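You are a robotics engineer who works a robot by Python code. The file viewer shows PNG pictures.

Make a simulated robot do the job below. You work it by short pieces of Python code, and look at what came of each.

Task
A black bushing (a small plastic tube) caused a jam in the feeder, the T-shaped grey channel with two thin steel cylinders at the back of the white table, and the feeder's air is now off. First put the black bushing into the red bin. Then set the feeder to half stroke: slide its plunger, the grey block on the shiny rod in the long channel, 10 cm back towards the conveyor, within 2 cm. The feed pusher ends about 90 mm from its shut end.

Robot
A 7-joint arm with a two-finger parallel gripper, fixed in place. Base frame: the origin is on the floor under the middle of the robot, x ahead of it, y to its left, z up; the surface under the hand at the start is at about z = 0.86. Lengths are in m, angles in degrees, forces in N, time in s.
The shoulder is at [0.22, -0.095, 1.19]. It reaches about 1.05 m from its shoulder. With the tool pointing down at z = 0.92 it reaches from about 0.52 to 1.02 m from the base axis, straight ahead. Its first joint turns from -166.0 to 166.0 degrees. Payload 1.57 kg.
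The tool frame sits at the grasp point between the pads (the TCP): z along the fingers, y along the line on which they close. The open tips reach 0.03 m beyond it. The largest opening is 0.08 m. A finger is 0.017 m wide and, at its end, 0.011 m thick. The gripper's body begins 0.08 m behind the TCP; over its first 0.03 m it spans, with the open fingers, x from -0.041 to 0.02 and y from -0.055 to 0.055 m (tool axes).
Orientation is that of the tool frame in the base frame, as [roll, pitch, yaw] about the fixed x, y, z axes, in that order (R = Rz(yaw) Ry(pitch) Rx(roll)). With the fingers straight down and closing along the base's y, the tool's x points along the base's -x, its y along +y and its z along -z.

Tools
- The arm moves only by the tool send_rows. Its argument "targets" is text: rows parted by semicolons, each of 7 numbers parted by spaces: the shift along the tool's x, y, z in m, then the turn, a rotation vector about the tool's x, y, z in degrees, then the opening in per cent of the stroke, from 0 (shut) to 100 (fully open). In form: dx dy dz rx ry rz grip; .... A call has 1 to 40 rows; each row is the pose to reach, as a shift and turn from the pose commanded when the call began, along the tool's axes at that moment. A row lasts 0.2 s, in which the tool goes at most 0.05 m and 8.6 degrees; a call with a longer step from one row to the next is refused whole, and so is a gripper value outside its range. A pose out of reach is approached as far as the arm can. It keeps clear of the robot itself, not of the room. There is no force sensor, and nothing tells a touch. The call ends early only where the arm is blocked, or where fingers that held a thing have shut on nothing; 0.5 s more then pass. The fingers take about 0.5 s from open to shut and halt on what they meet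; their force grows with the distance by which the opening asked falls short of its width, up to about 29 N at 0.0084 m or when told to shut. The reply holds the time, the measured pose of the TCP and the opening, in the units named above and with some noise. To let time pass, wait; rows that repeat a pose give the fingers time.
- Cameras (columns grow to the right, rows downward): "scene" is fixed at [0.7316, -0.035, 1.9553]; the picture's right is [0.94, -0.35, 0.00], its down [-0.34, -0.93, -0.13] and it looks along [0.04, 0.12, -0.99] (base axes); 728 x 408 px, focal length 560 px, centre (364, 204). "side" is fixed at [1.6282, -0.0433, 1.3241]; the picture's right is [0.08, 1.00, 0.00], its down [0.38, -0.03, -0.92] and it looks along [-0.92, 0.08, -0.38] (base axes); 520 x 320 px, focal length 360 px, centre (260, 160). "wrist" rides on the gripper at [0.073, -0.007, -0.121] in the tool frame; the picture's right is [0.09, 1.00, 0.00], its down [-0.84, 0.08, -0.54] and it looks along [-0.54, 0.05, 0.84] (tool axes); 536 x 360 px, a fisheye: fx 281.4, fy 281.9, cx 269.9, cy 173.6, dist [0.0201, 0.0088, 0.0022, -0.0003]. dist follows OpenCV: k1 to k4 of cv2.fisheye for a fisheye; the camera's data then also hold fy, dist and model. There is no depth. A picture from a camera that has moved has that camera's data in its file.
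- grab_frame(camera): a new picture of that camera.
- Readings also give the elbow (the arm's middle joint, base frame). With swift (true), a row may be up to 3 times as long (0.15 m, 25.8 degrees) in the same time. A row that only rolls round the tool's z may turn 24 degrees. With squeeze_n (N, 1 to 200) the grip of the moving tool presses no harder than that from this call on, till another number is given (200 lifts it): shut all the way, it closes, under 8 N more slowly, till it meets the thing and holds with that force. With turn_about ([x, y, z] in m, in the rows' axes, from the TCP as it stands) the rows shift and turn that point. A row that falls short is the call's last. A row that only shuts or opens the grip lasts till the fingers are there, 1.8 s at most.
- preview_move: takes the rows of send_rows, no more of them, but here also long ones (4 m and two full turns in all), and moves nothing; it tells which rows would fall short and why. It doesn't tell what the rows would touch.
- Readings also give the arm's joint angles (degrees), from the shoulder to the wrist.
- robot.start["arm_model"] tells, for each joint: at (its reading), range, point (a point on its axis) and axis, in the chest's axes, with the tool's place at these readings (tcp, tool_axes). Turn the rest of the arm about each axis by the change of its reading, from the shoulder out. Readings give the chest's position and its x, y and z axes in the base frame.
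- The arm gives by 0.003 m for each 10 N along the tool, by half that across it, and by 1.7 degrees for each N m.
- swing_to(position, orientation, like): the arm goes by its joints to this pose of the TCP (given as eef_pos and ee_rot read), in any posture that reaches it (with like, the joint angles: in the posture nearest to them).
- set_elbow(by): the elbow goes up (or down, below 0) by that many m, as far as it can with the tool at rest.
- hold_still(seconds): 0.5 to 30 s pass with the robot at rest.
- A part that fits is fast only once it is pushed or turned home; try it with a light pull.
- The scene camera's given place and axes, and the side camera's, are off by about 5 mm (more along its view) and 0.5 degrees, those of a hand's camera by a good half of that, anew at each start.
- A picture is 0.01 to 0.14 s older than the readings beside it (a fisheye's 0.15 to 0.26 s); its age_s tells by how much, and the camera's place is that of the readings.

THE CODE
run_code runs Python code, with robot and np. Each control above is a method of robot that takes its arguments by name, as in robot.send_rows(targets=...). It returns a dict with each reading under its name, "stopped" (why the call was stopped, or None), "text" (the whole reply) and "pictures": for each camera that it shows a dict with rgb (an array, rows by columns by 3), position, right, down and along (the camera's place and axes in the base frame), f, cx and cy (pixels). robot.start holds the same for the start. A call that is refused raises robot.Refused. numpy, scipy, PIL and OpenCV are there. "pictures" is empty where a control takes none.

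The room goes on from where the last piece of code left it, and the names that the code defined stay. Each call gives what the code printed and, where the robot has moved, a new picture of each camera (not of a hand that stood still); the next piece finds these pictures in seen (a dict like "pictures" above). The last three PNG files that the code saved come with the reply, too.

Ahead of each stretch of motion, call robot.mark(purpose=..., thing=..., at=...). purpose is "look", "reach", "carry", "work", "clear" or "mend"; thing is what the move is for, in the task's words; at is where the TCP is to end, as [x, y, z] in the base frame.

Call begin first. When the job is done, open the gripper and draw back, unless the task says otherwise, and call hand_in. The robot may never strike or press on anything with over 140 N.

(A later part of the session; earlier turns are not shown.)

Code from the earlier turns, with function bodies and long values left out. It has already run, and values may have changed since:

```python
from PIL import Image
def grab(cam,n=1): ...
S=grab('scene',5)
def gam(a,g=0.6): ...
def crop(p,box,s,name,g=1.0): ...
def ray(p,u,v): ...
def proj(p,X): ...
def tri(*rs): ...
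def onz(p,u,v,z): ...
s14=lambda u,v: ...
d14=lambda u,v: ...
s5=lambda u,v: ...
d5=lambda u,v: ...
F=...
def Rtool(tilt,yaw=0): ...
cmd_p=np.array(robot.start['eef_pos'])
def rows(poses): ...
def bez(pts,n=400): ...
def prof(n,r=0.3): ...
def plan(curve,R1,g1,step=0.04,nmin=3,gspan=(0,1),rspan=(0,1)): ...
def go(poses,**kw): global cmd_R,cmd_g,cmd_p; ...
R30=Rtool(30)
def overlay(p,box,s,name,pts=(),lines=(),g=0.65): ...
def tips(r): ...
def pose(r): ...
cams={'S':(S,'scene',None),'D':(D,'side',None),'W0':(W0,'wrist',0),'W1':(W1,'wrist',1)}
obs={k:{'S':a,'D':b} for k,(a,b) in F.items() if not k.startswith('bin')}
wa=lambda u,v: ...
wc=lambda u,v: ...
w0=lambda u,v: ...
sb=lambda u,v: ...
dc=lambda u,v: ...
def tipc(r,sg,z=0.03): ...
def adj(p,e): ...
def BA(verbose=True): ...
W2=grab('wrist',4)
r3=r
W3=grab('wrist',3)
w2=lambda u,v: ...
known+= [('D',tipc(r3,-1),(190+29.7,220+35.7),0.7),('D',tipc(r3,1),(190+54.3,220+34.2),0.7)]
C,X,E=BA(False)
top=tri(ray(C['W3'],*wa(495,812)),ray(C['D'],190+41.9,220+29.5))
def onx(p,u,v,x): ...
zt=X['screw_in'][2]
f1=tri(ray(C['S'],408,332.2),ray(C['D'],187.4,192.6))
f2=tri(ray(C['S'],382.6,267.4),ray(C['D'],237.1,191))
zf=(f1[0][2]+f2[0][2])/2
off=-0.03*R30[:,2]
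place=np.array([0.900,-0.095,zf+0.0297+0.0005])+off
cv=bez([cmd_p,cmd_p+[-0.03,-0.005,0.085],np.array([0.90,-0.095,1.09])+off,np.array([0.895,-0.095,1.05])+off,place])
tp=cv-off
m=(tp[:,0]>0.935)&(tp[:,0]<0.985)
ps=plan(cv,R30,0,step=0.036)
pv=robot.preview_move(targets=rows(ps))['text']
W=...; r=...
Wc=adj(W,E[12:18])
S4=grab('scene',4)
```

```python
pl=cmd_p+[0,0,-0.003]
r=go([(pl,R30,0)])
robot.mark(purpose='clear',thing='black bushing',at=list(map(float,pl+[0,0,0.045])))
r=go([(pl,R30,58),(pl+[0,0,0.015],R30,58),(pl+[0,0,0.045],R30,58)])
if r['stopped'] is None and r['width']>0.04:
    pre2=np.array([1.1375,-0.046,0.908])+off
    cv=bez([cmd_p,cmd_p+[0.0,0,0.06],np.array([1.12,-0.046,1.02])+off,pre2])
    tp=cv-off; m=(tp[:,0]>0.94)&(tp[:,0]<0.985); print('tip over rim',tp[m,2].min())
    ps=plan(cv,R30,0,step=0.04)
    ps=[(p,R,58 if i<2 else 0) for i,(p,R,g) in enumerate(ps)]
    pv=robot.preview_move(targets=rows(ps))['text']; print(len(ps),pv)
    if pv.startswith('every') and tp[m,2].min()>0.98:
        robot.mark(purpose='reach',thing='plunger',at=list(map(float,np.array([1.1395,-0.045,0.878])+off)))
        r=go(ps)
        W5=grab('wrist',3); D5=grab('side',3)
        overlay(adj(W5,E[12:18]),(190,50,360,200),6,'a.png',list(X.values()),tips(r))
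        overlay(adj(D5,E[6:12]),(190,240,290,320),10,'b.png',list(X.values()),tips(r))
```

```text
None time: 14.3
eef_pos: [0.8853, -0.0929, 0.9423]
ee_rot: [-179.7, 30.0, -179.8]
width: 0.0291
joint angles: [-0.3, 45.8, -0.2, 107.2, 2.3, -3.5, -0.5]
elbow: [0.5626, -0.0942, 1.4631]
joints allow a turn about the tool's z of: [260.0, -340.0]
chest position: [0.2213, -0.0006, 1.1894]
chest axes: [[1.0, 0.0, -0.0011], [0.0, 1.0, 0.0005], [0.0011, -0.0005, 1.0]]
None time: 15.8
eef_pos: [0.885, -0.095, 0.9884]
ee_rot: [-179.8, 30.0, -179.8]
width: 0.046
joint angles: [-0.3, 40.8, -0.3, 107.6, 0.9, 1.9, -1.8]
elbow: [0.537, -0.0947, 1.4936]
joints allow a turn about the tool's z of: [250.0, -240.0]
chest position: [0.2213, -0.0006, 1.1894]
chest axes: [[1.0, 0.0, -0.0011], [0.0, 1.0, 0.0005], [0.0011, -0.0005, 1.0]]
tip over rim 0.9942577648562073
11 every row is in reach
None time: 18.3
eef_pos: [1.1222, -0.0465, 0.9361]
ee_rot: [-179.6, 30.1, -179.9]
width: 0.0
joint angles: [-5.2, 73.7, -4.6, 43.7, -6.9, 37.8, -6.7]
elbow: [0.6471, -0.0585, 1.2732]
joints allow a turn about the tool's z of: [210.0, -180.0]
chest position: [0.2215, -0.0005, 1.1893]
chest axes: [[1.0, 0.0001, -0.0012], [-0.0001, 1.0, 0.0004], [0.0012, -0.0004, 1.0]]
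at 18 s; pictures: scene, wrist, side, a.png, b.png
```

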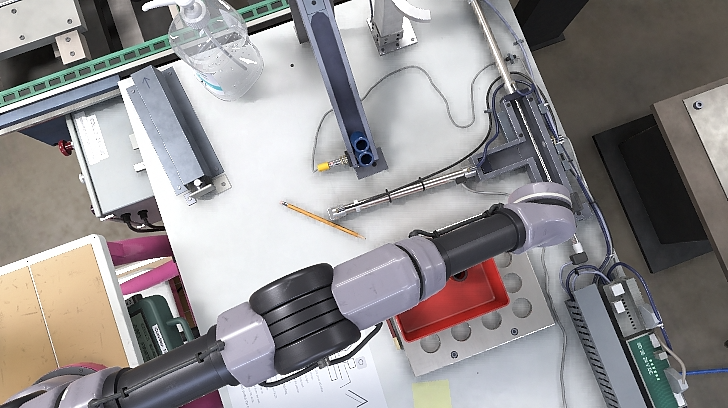

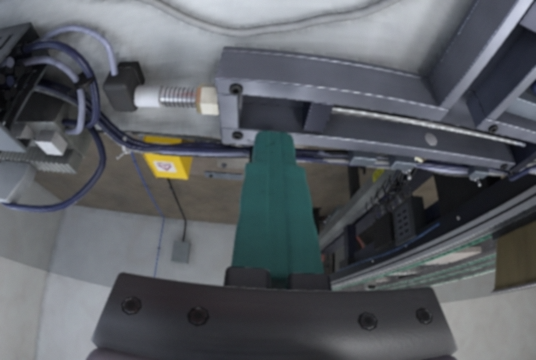

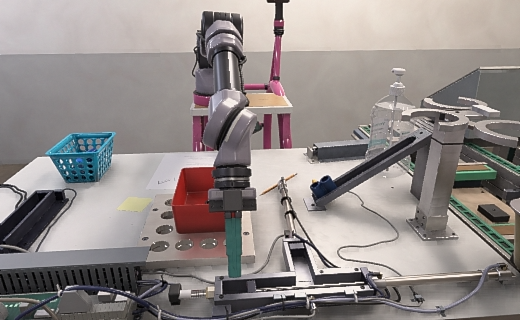

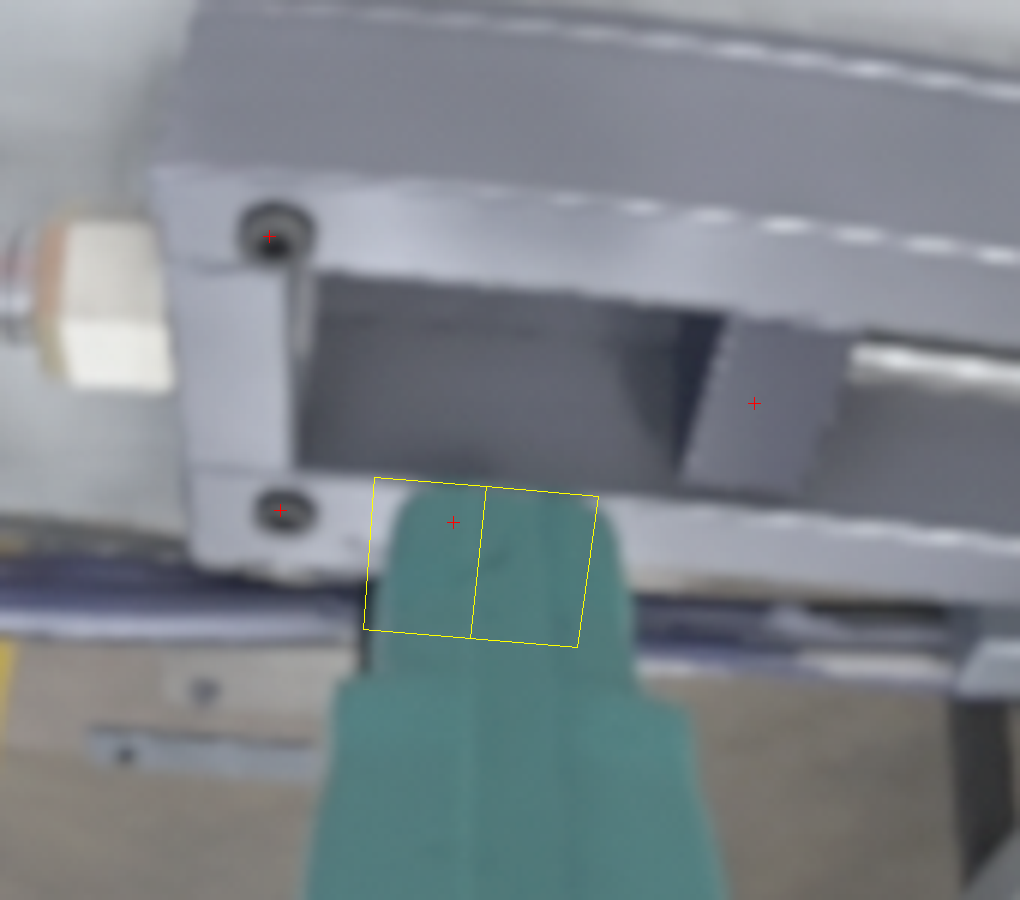

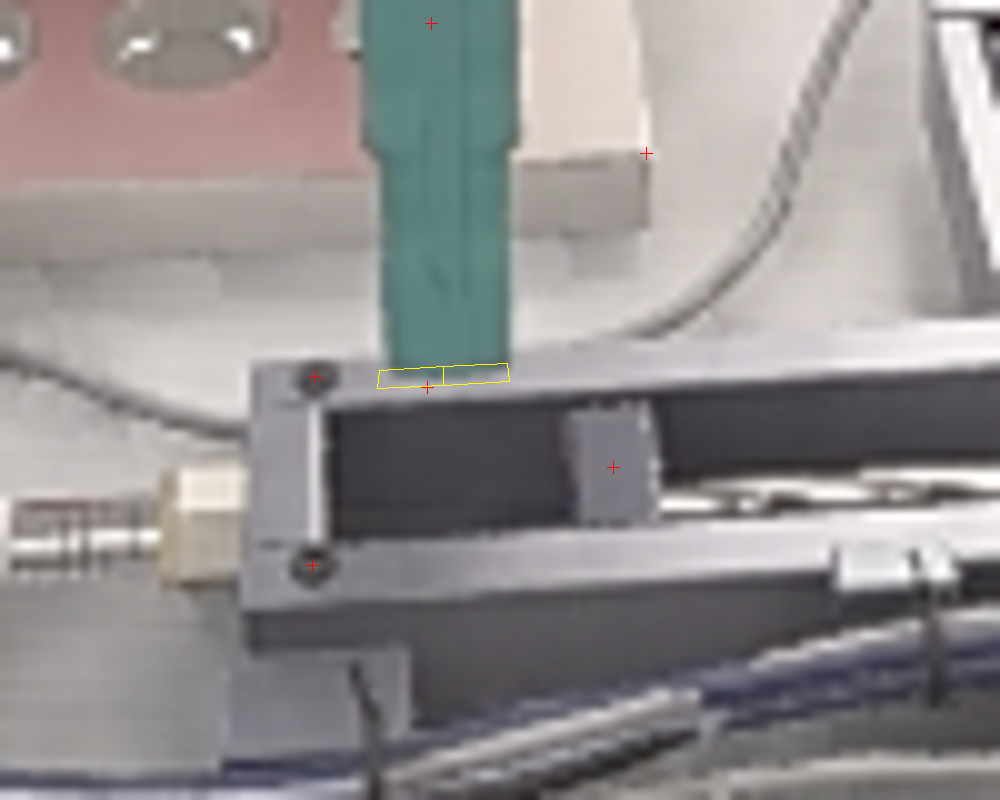

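```python
pin=np.array([1.1398,-0.0445,0.8770])+off
r=go(plan(bez([cmd_p,pin]),R30,0,step=0.014,nmin=3))
W6=grab('wrist',3); D6=grab('side',3)
overlay(adj(W6,E[12:18]),(190,70,360,220),6,'a.png',list(X.values()),tips(r))
overlay(adj(D6,E[6:12]),(190,240,290,320),10,'b.png',list(X.values()),tips(r))
pend=np.array([1.1396,0.0645,0.8770])+off
print(robot.preview_move(targets=rows(plan(bez([cmd_p,pend]),R30,0,step=0.012)))['text'])
```

```text
None time: 19.5
eef_pos: [1.1248, -0.0447, 0.9044]
ee_rot: [-179.7, 30.1, -179.7]
width: 0.0
joint angles: [-5.3, 77.4, -4.6, 40.7, -6.7, 37.1, -6.2]
elbow: [0.6493, -0.0581, 1.2452]
joints allow a turn about the tool's z of: [200.0, -180.0]
chest position: [0.2215, -0.0005, 1.1893]
chest axes: [[1.0, 0.0, -0.0013], [0.0, 1.0, 0.0004], [0.0013, -0.0004, 1.0]]
every row is in reach
at 20 s; pictures: scene, wrist, side, a.png, b.png
```

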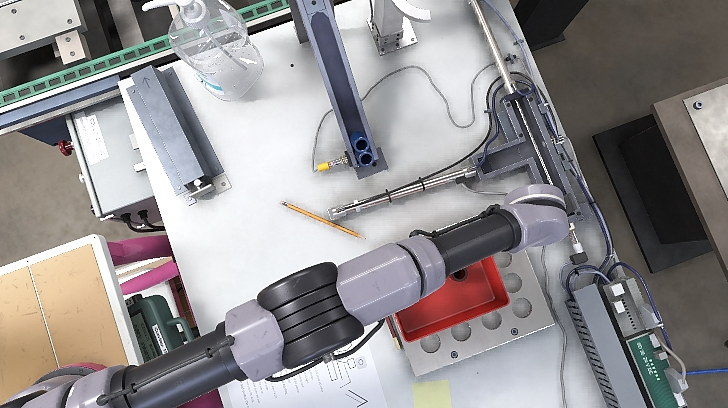

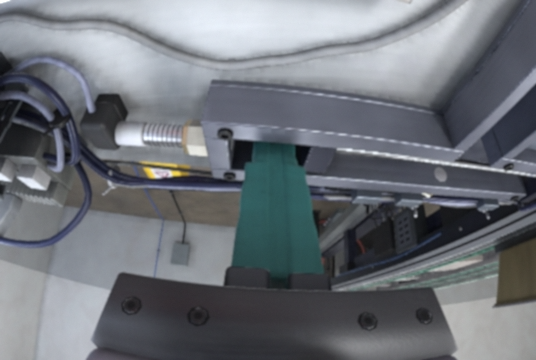

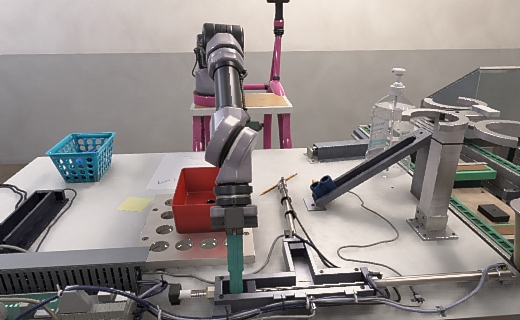

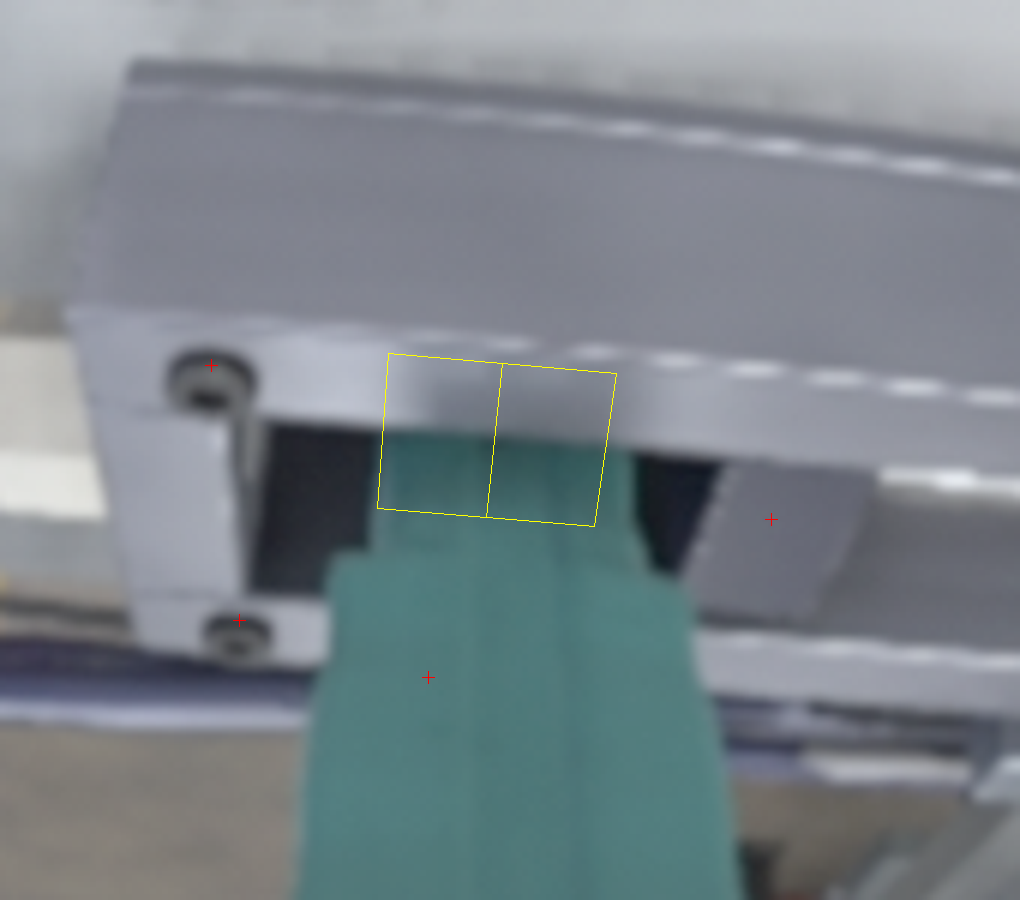

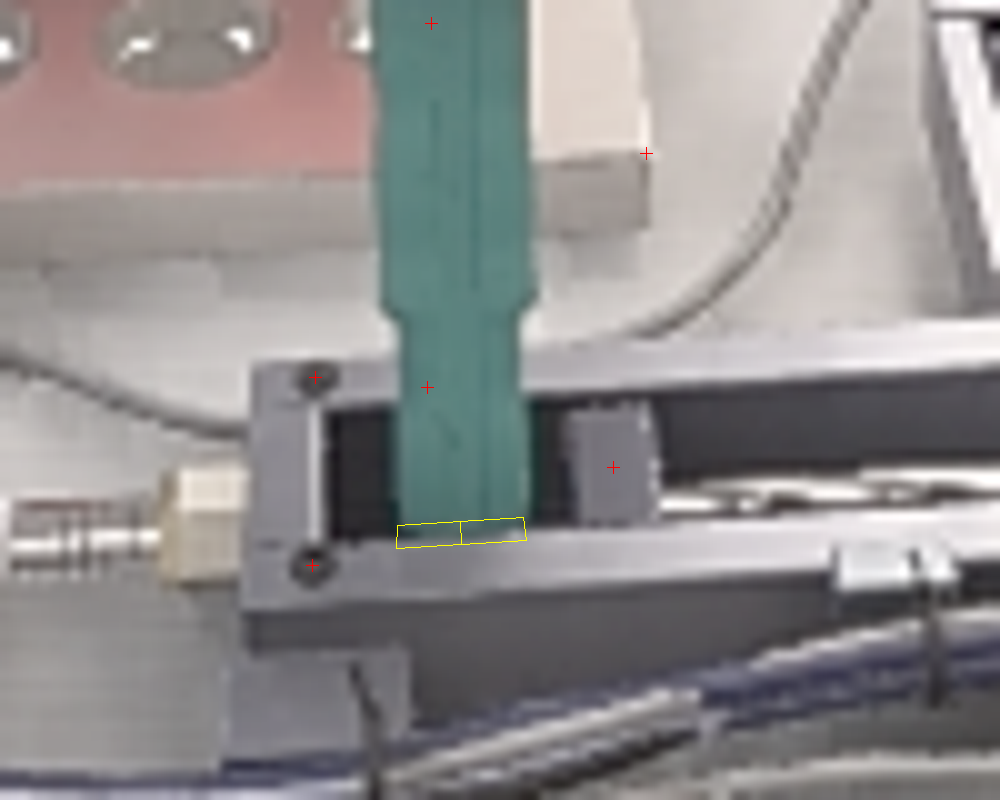

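```python
robot.mark(purpose='work',thing='plunger',at=list(map(float,pend)))
r=go(plan(bez([cmd_p,pend]),R30,0,step=0.012))
W7=grab('wrist',3); D7=grab('side',3)
tg=X['plunger']+[0,0.1,0]
overlay(adj(W7,E[12:18]),(220,70,480,230),4,'a.png',list(X.values())+[tg],tips(r))
overlay(adj(D7,E[6:12]),(270,240,380,320),10,'b.png',list(X.values())+[tg],tips(r))
```

```text
None time: 22.6
eef_pos: [1.125, 0.0628, 0.9052]
ee_rot: [-179.3, 30.1, -179.8]
width: 0.0
joint angles: [-13.9, 81.9, -9.7, 31.0, -9.0, 44.3, 1.9]
elbow: [0.6455, 0.0014, 1.2124]
joints allow a turn about the tool's z of: [190.0, -180.0]
chest position: [0.2214, -0.0003, 1.1894]
chest axes: [[1.0, 0.0003, -0.0012], [-0.0003, 1.0, 0.0004], [0.0012, -0.0004, 1.0]]
at 23 s; pictures: scene, wrist, side, a.png, b.png
```

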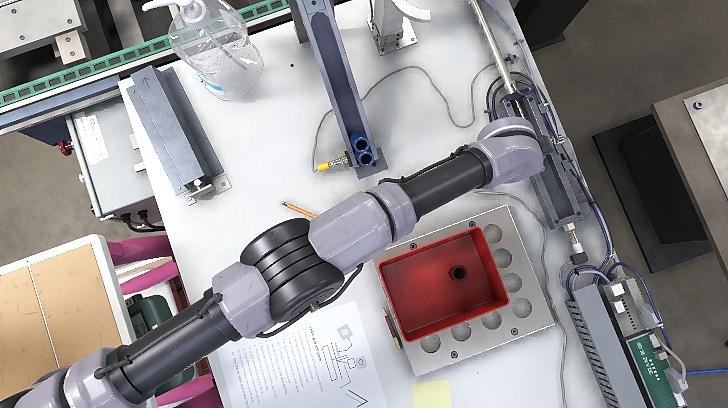

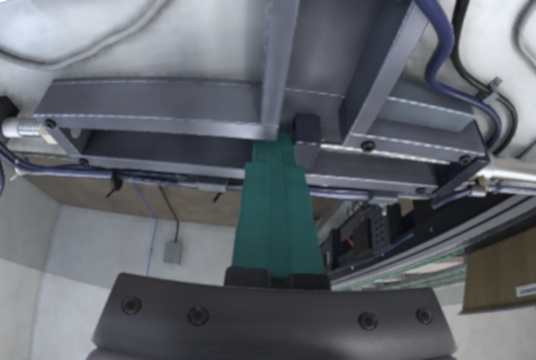

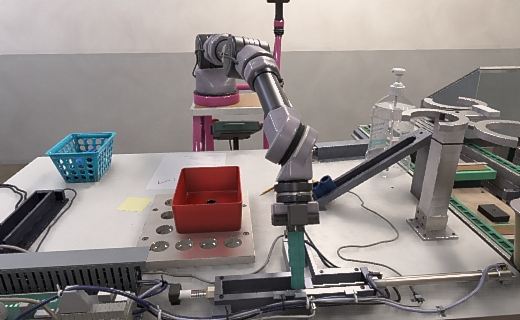

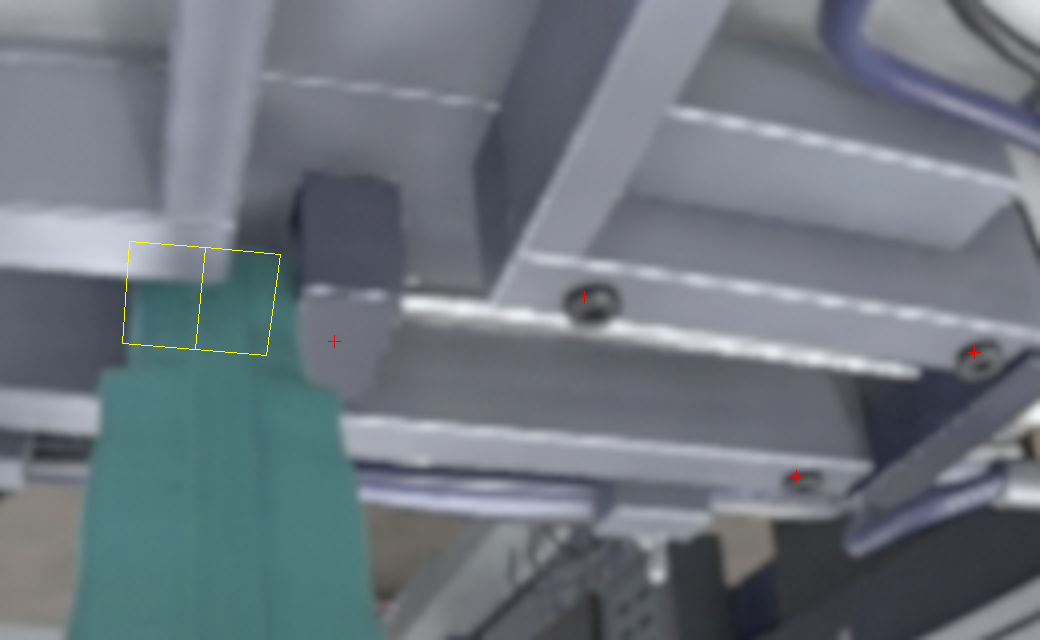

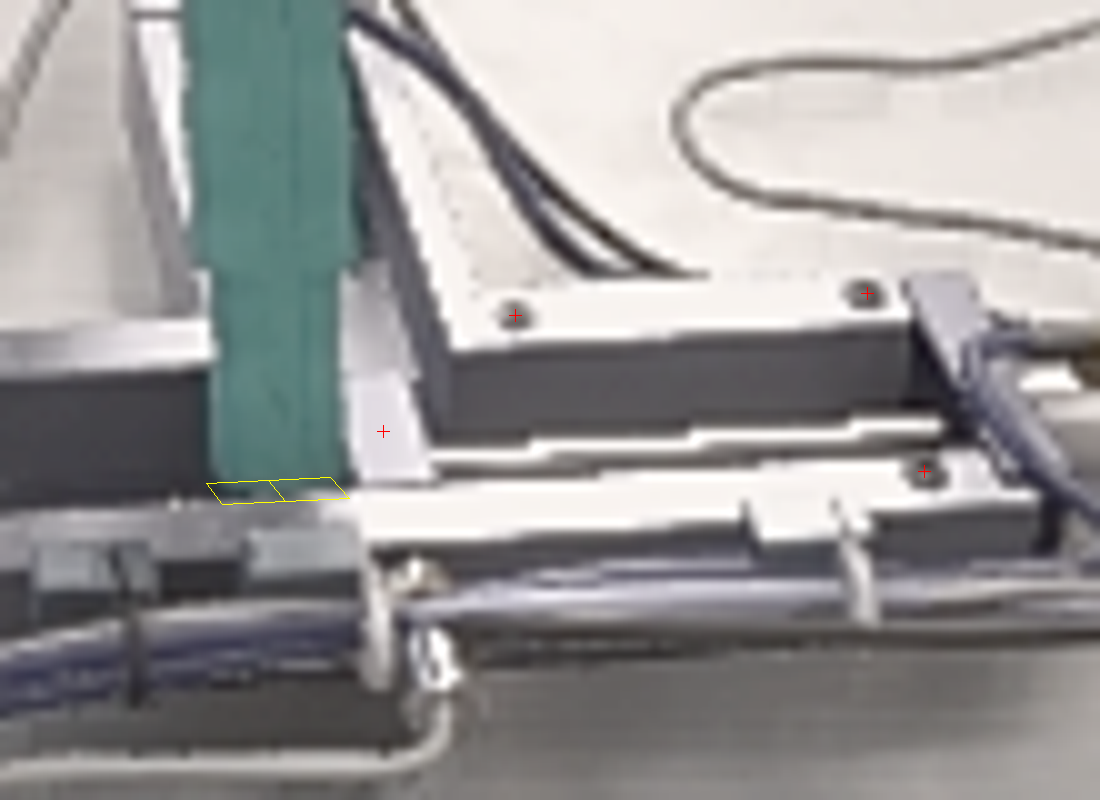

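```python
pf=np.array([1.04,0.045,1.02])+off
cv=bez([cmd_p,cmd_p+[-0.004,-0.015,0.07],pf])
ps=plan(cv,R30,100,step=0.035)
ps=[(p,R,100 if (p-off)[2]>0.93 else 0) for p,R,g in ps]
pv=robot.preview_move(targets=rows(ps))['text']; print(len(ps),pv,[ (p-off).round(4) for p,_,_ in ps[:3]])
if pv.startswith('every'):
    robot.mark(purpose='clear',thing='plunger',at=list(map(float,pf)))
    r=go(ps)
    S8=grab('scene',4); D8=grab('side',4)
    overlay(adj(S8,E[0:6]),(490,80,600,240),7,'a.png',[tg,X['plunger']])
    overlay(adj(D8,E[6:12]),(200,240,380,320),7,'b.png',[tg,X['plunger']])
    df=np.abs(S8['rgb'].astype(int)-S['rgb']).max(2); Image.fromarray(np.clip(df*3,0,255).astype(np.uint8)).resize((1456,816)).save('c.png')
```

```text
8 every row is in reach [array([1.1388, 0.0628, 0.8852]), array([1.1344, 0.059 , 0.9048]), array([1.1224, 0.0544, 0.9322])]
None time: 24.9
eef_pos: [1.0247, 0.0449, 1.048]
ee_rot: [-179.9, 30.1, -179.8]
width: 0.0802
joint angles: [-16.5, 51.6, -8.9, 73.4, -6.4, 29.8, 4.2]
elbow: [0.5733, 0.0026, 1.4274]
joints allow a turn about the tool's z of: [220.0, -210.0]
chest position: [0.2214, -0.0002, 1.1894]
chest axes: [[1.0, 0.0, -0.0012], [0.0, 1.0, 0.0002], [0.0012, -0.0002, 1.0]]
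at 25 s; pictures: scene, wrist, side, a.png, b.png, c.png
```

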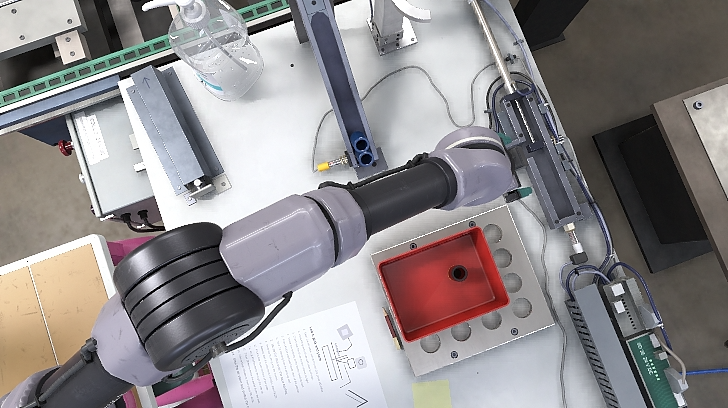

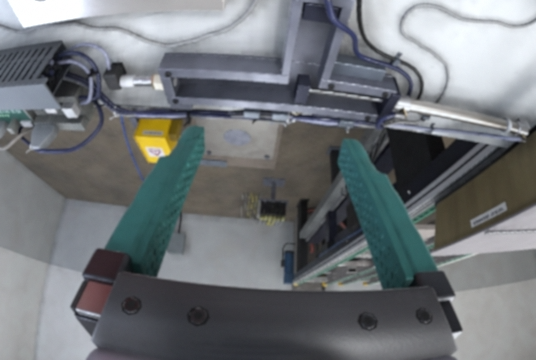

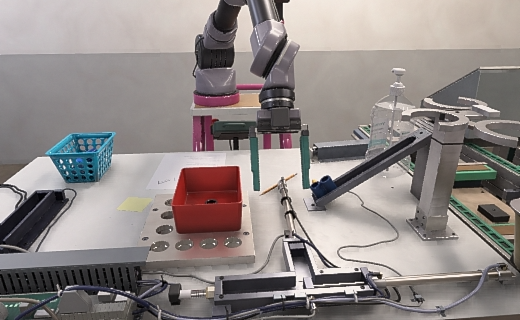

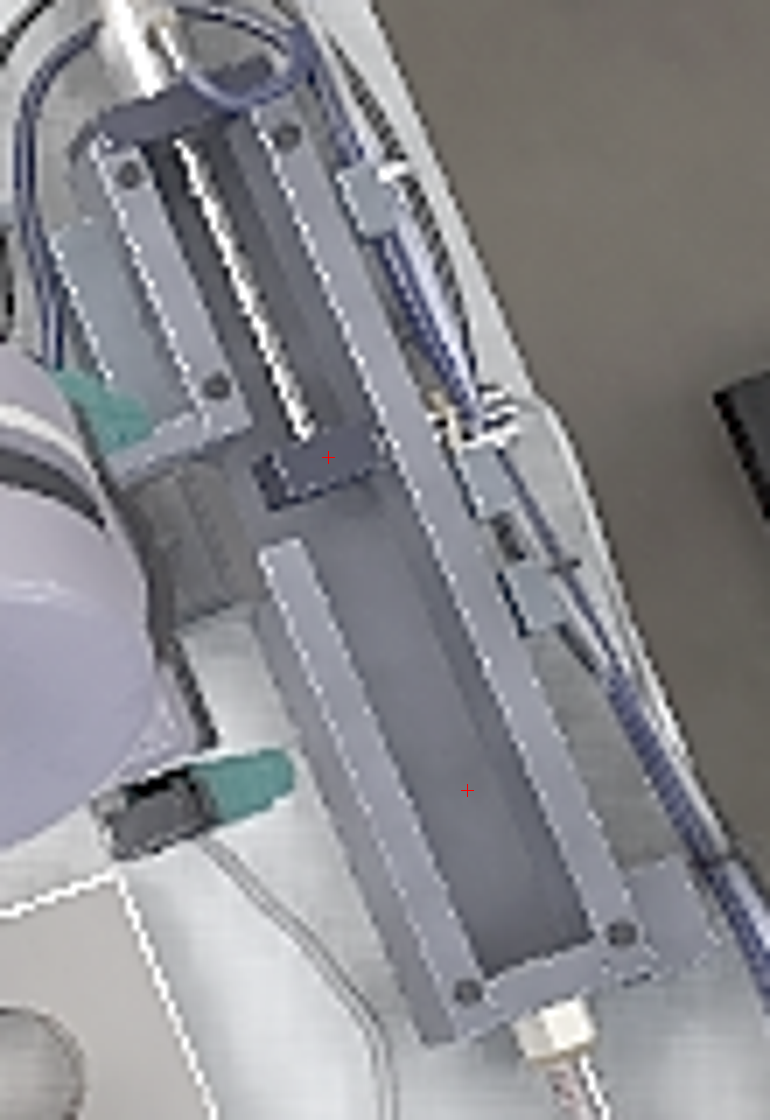

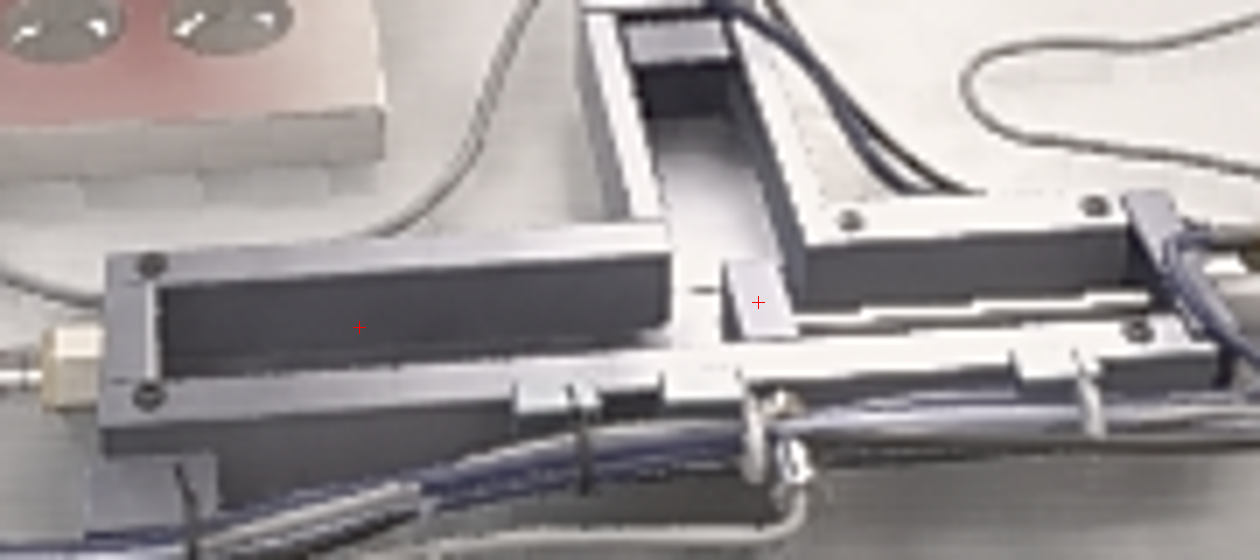

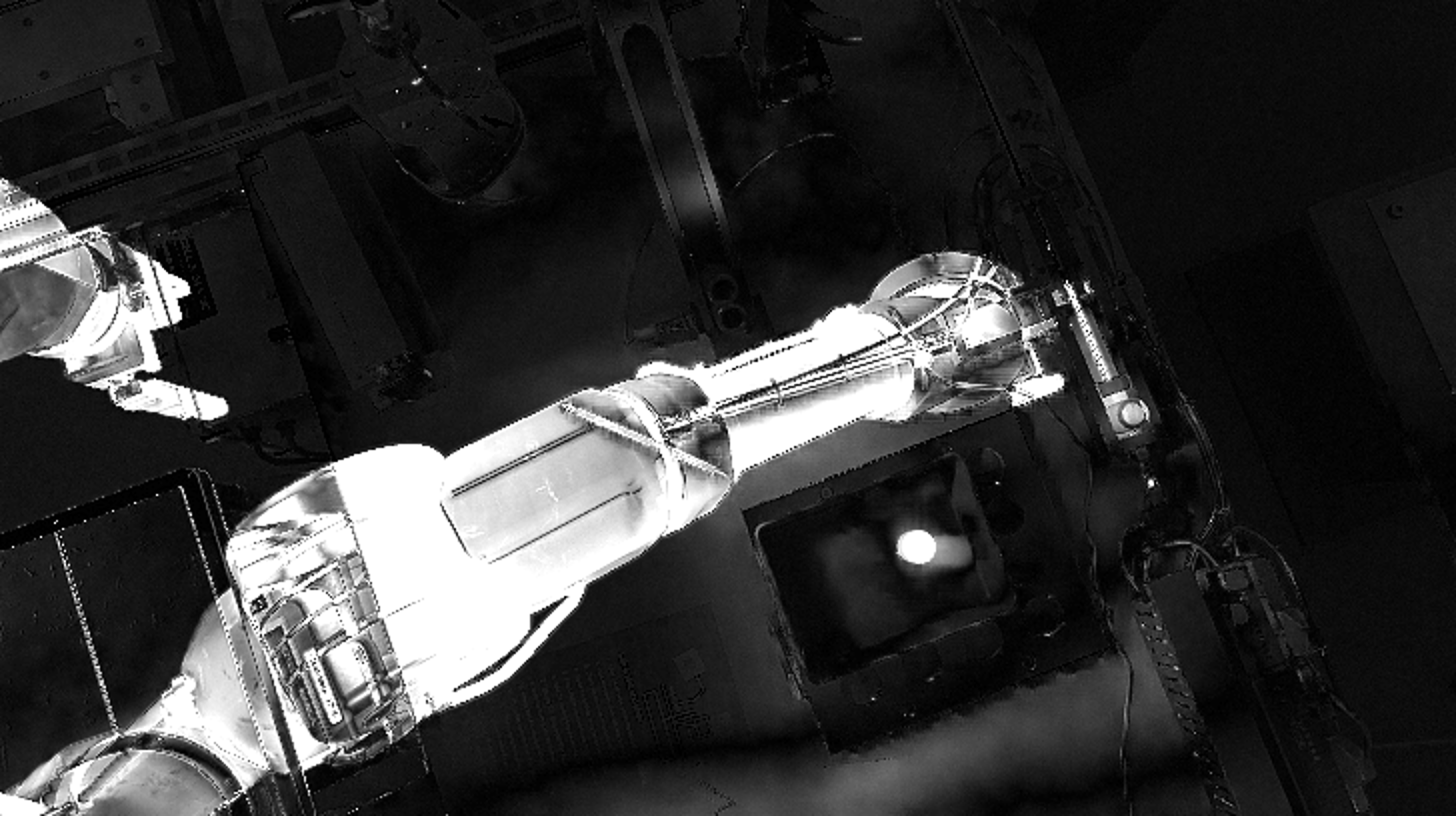

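Request:
hand_in()

```text
Handed in.
```

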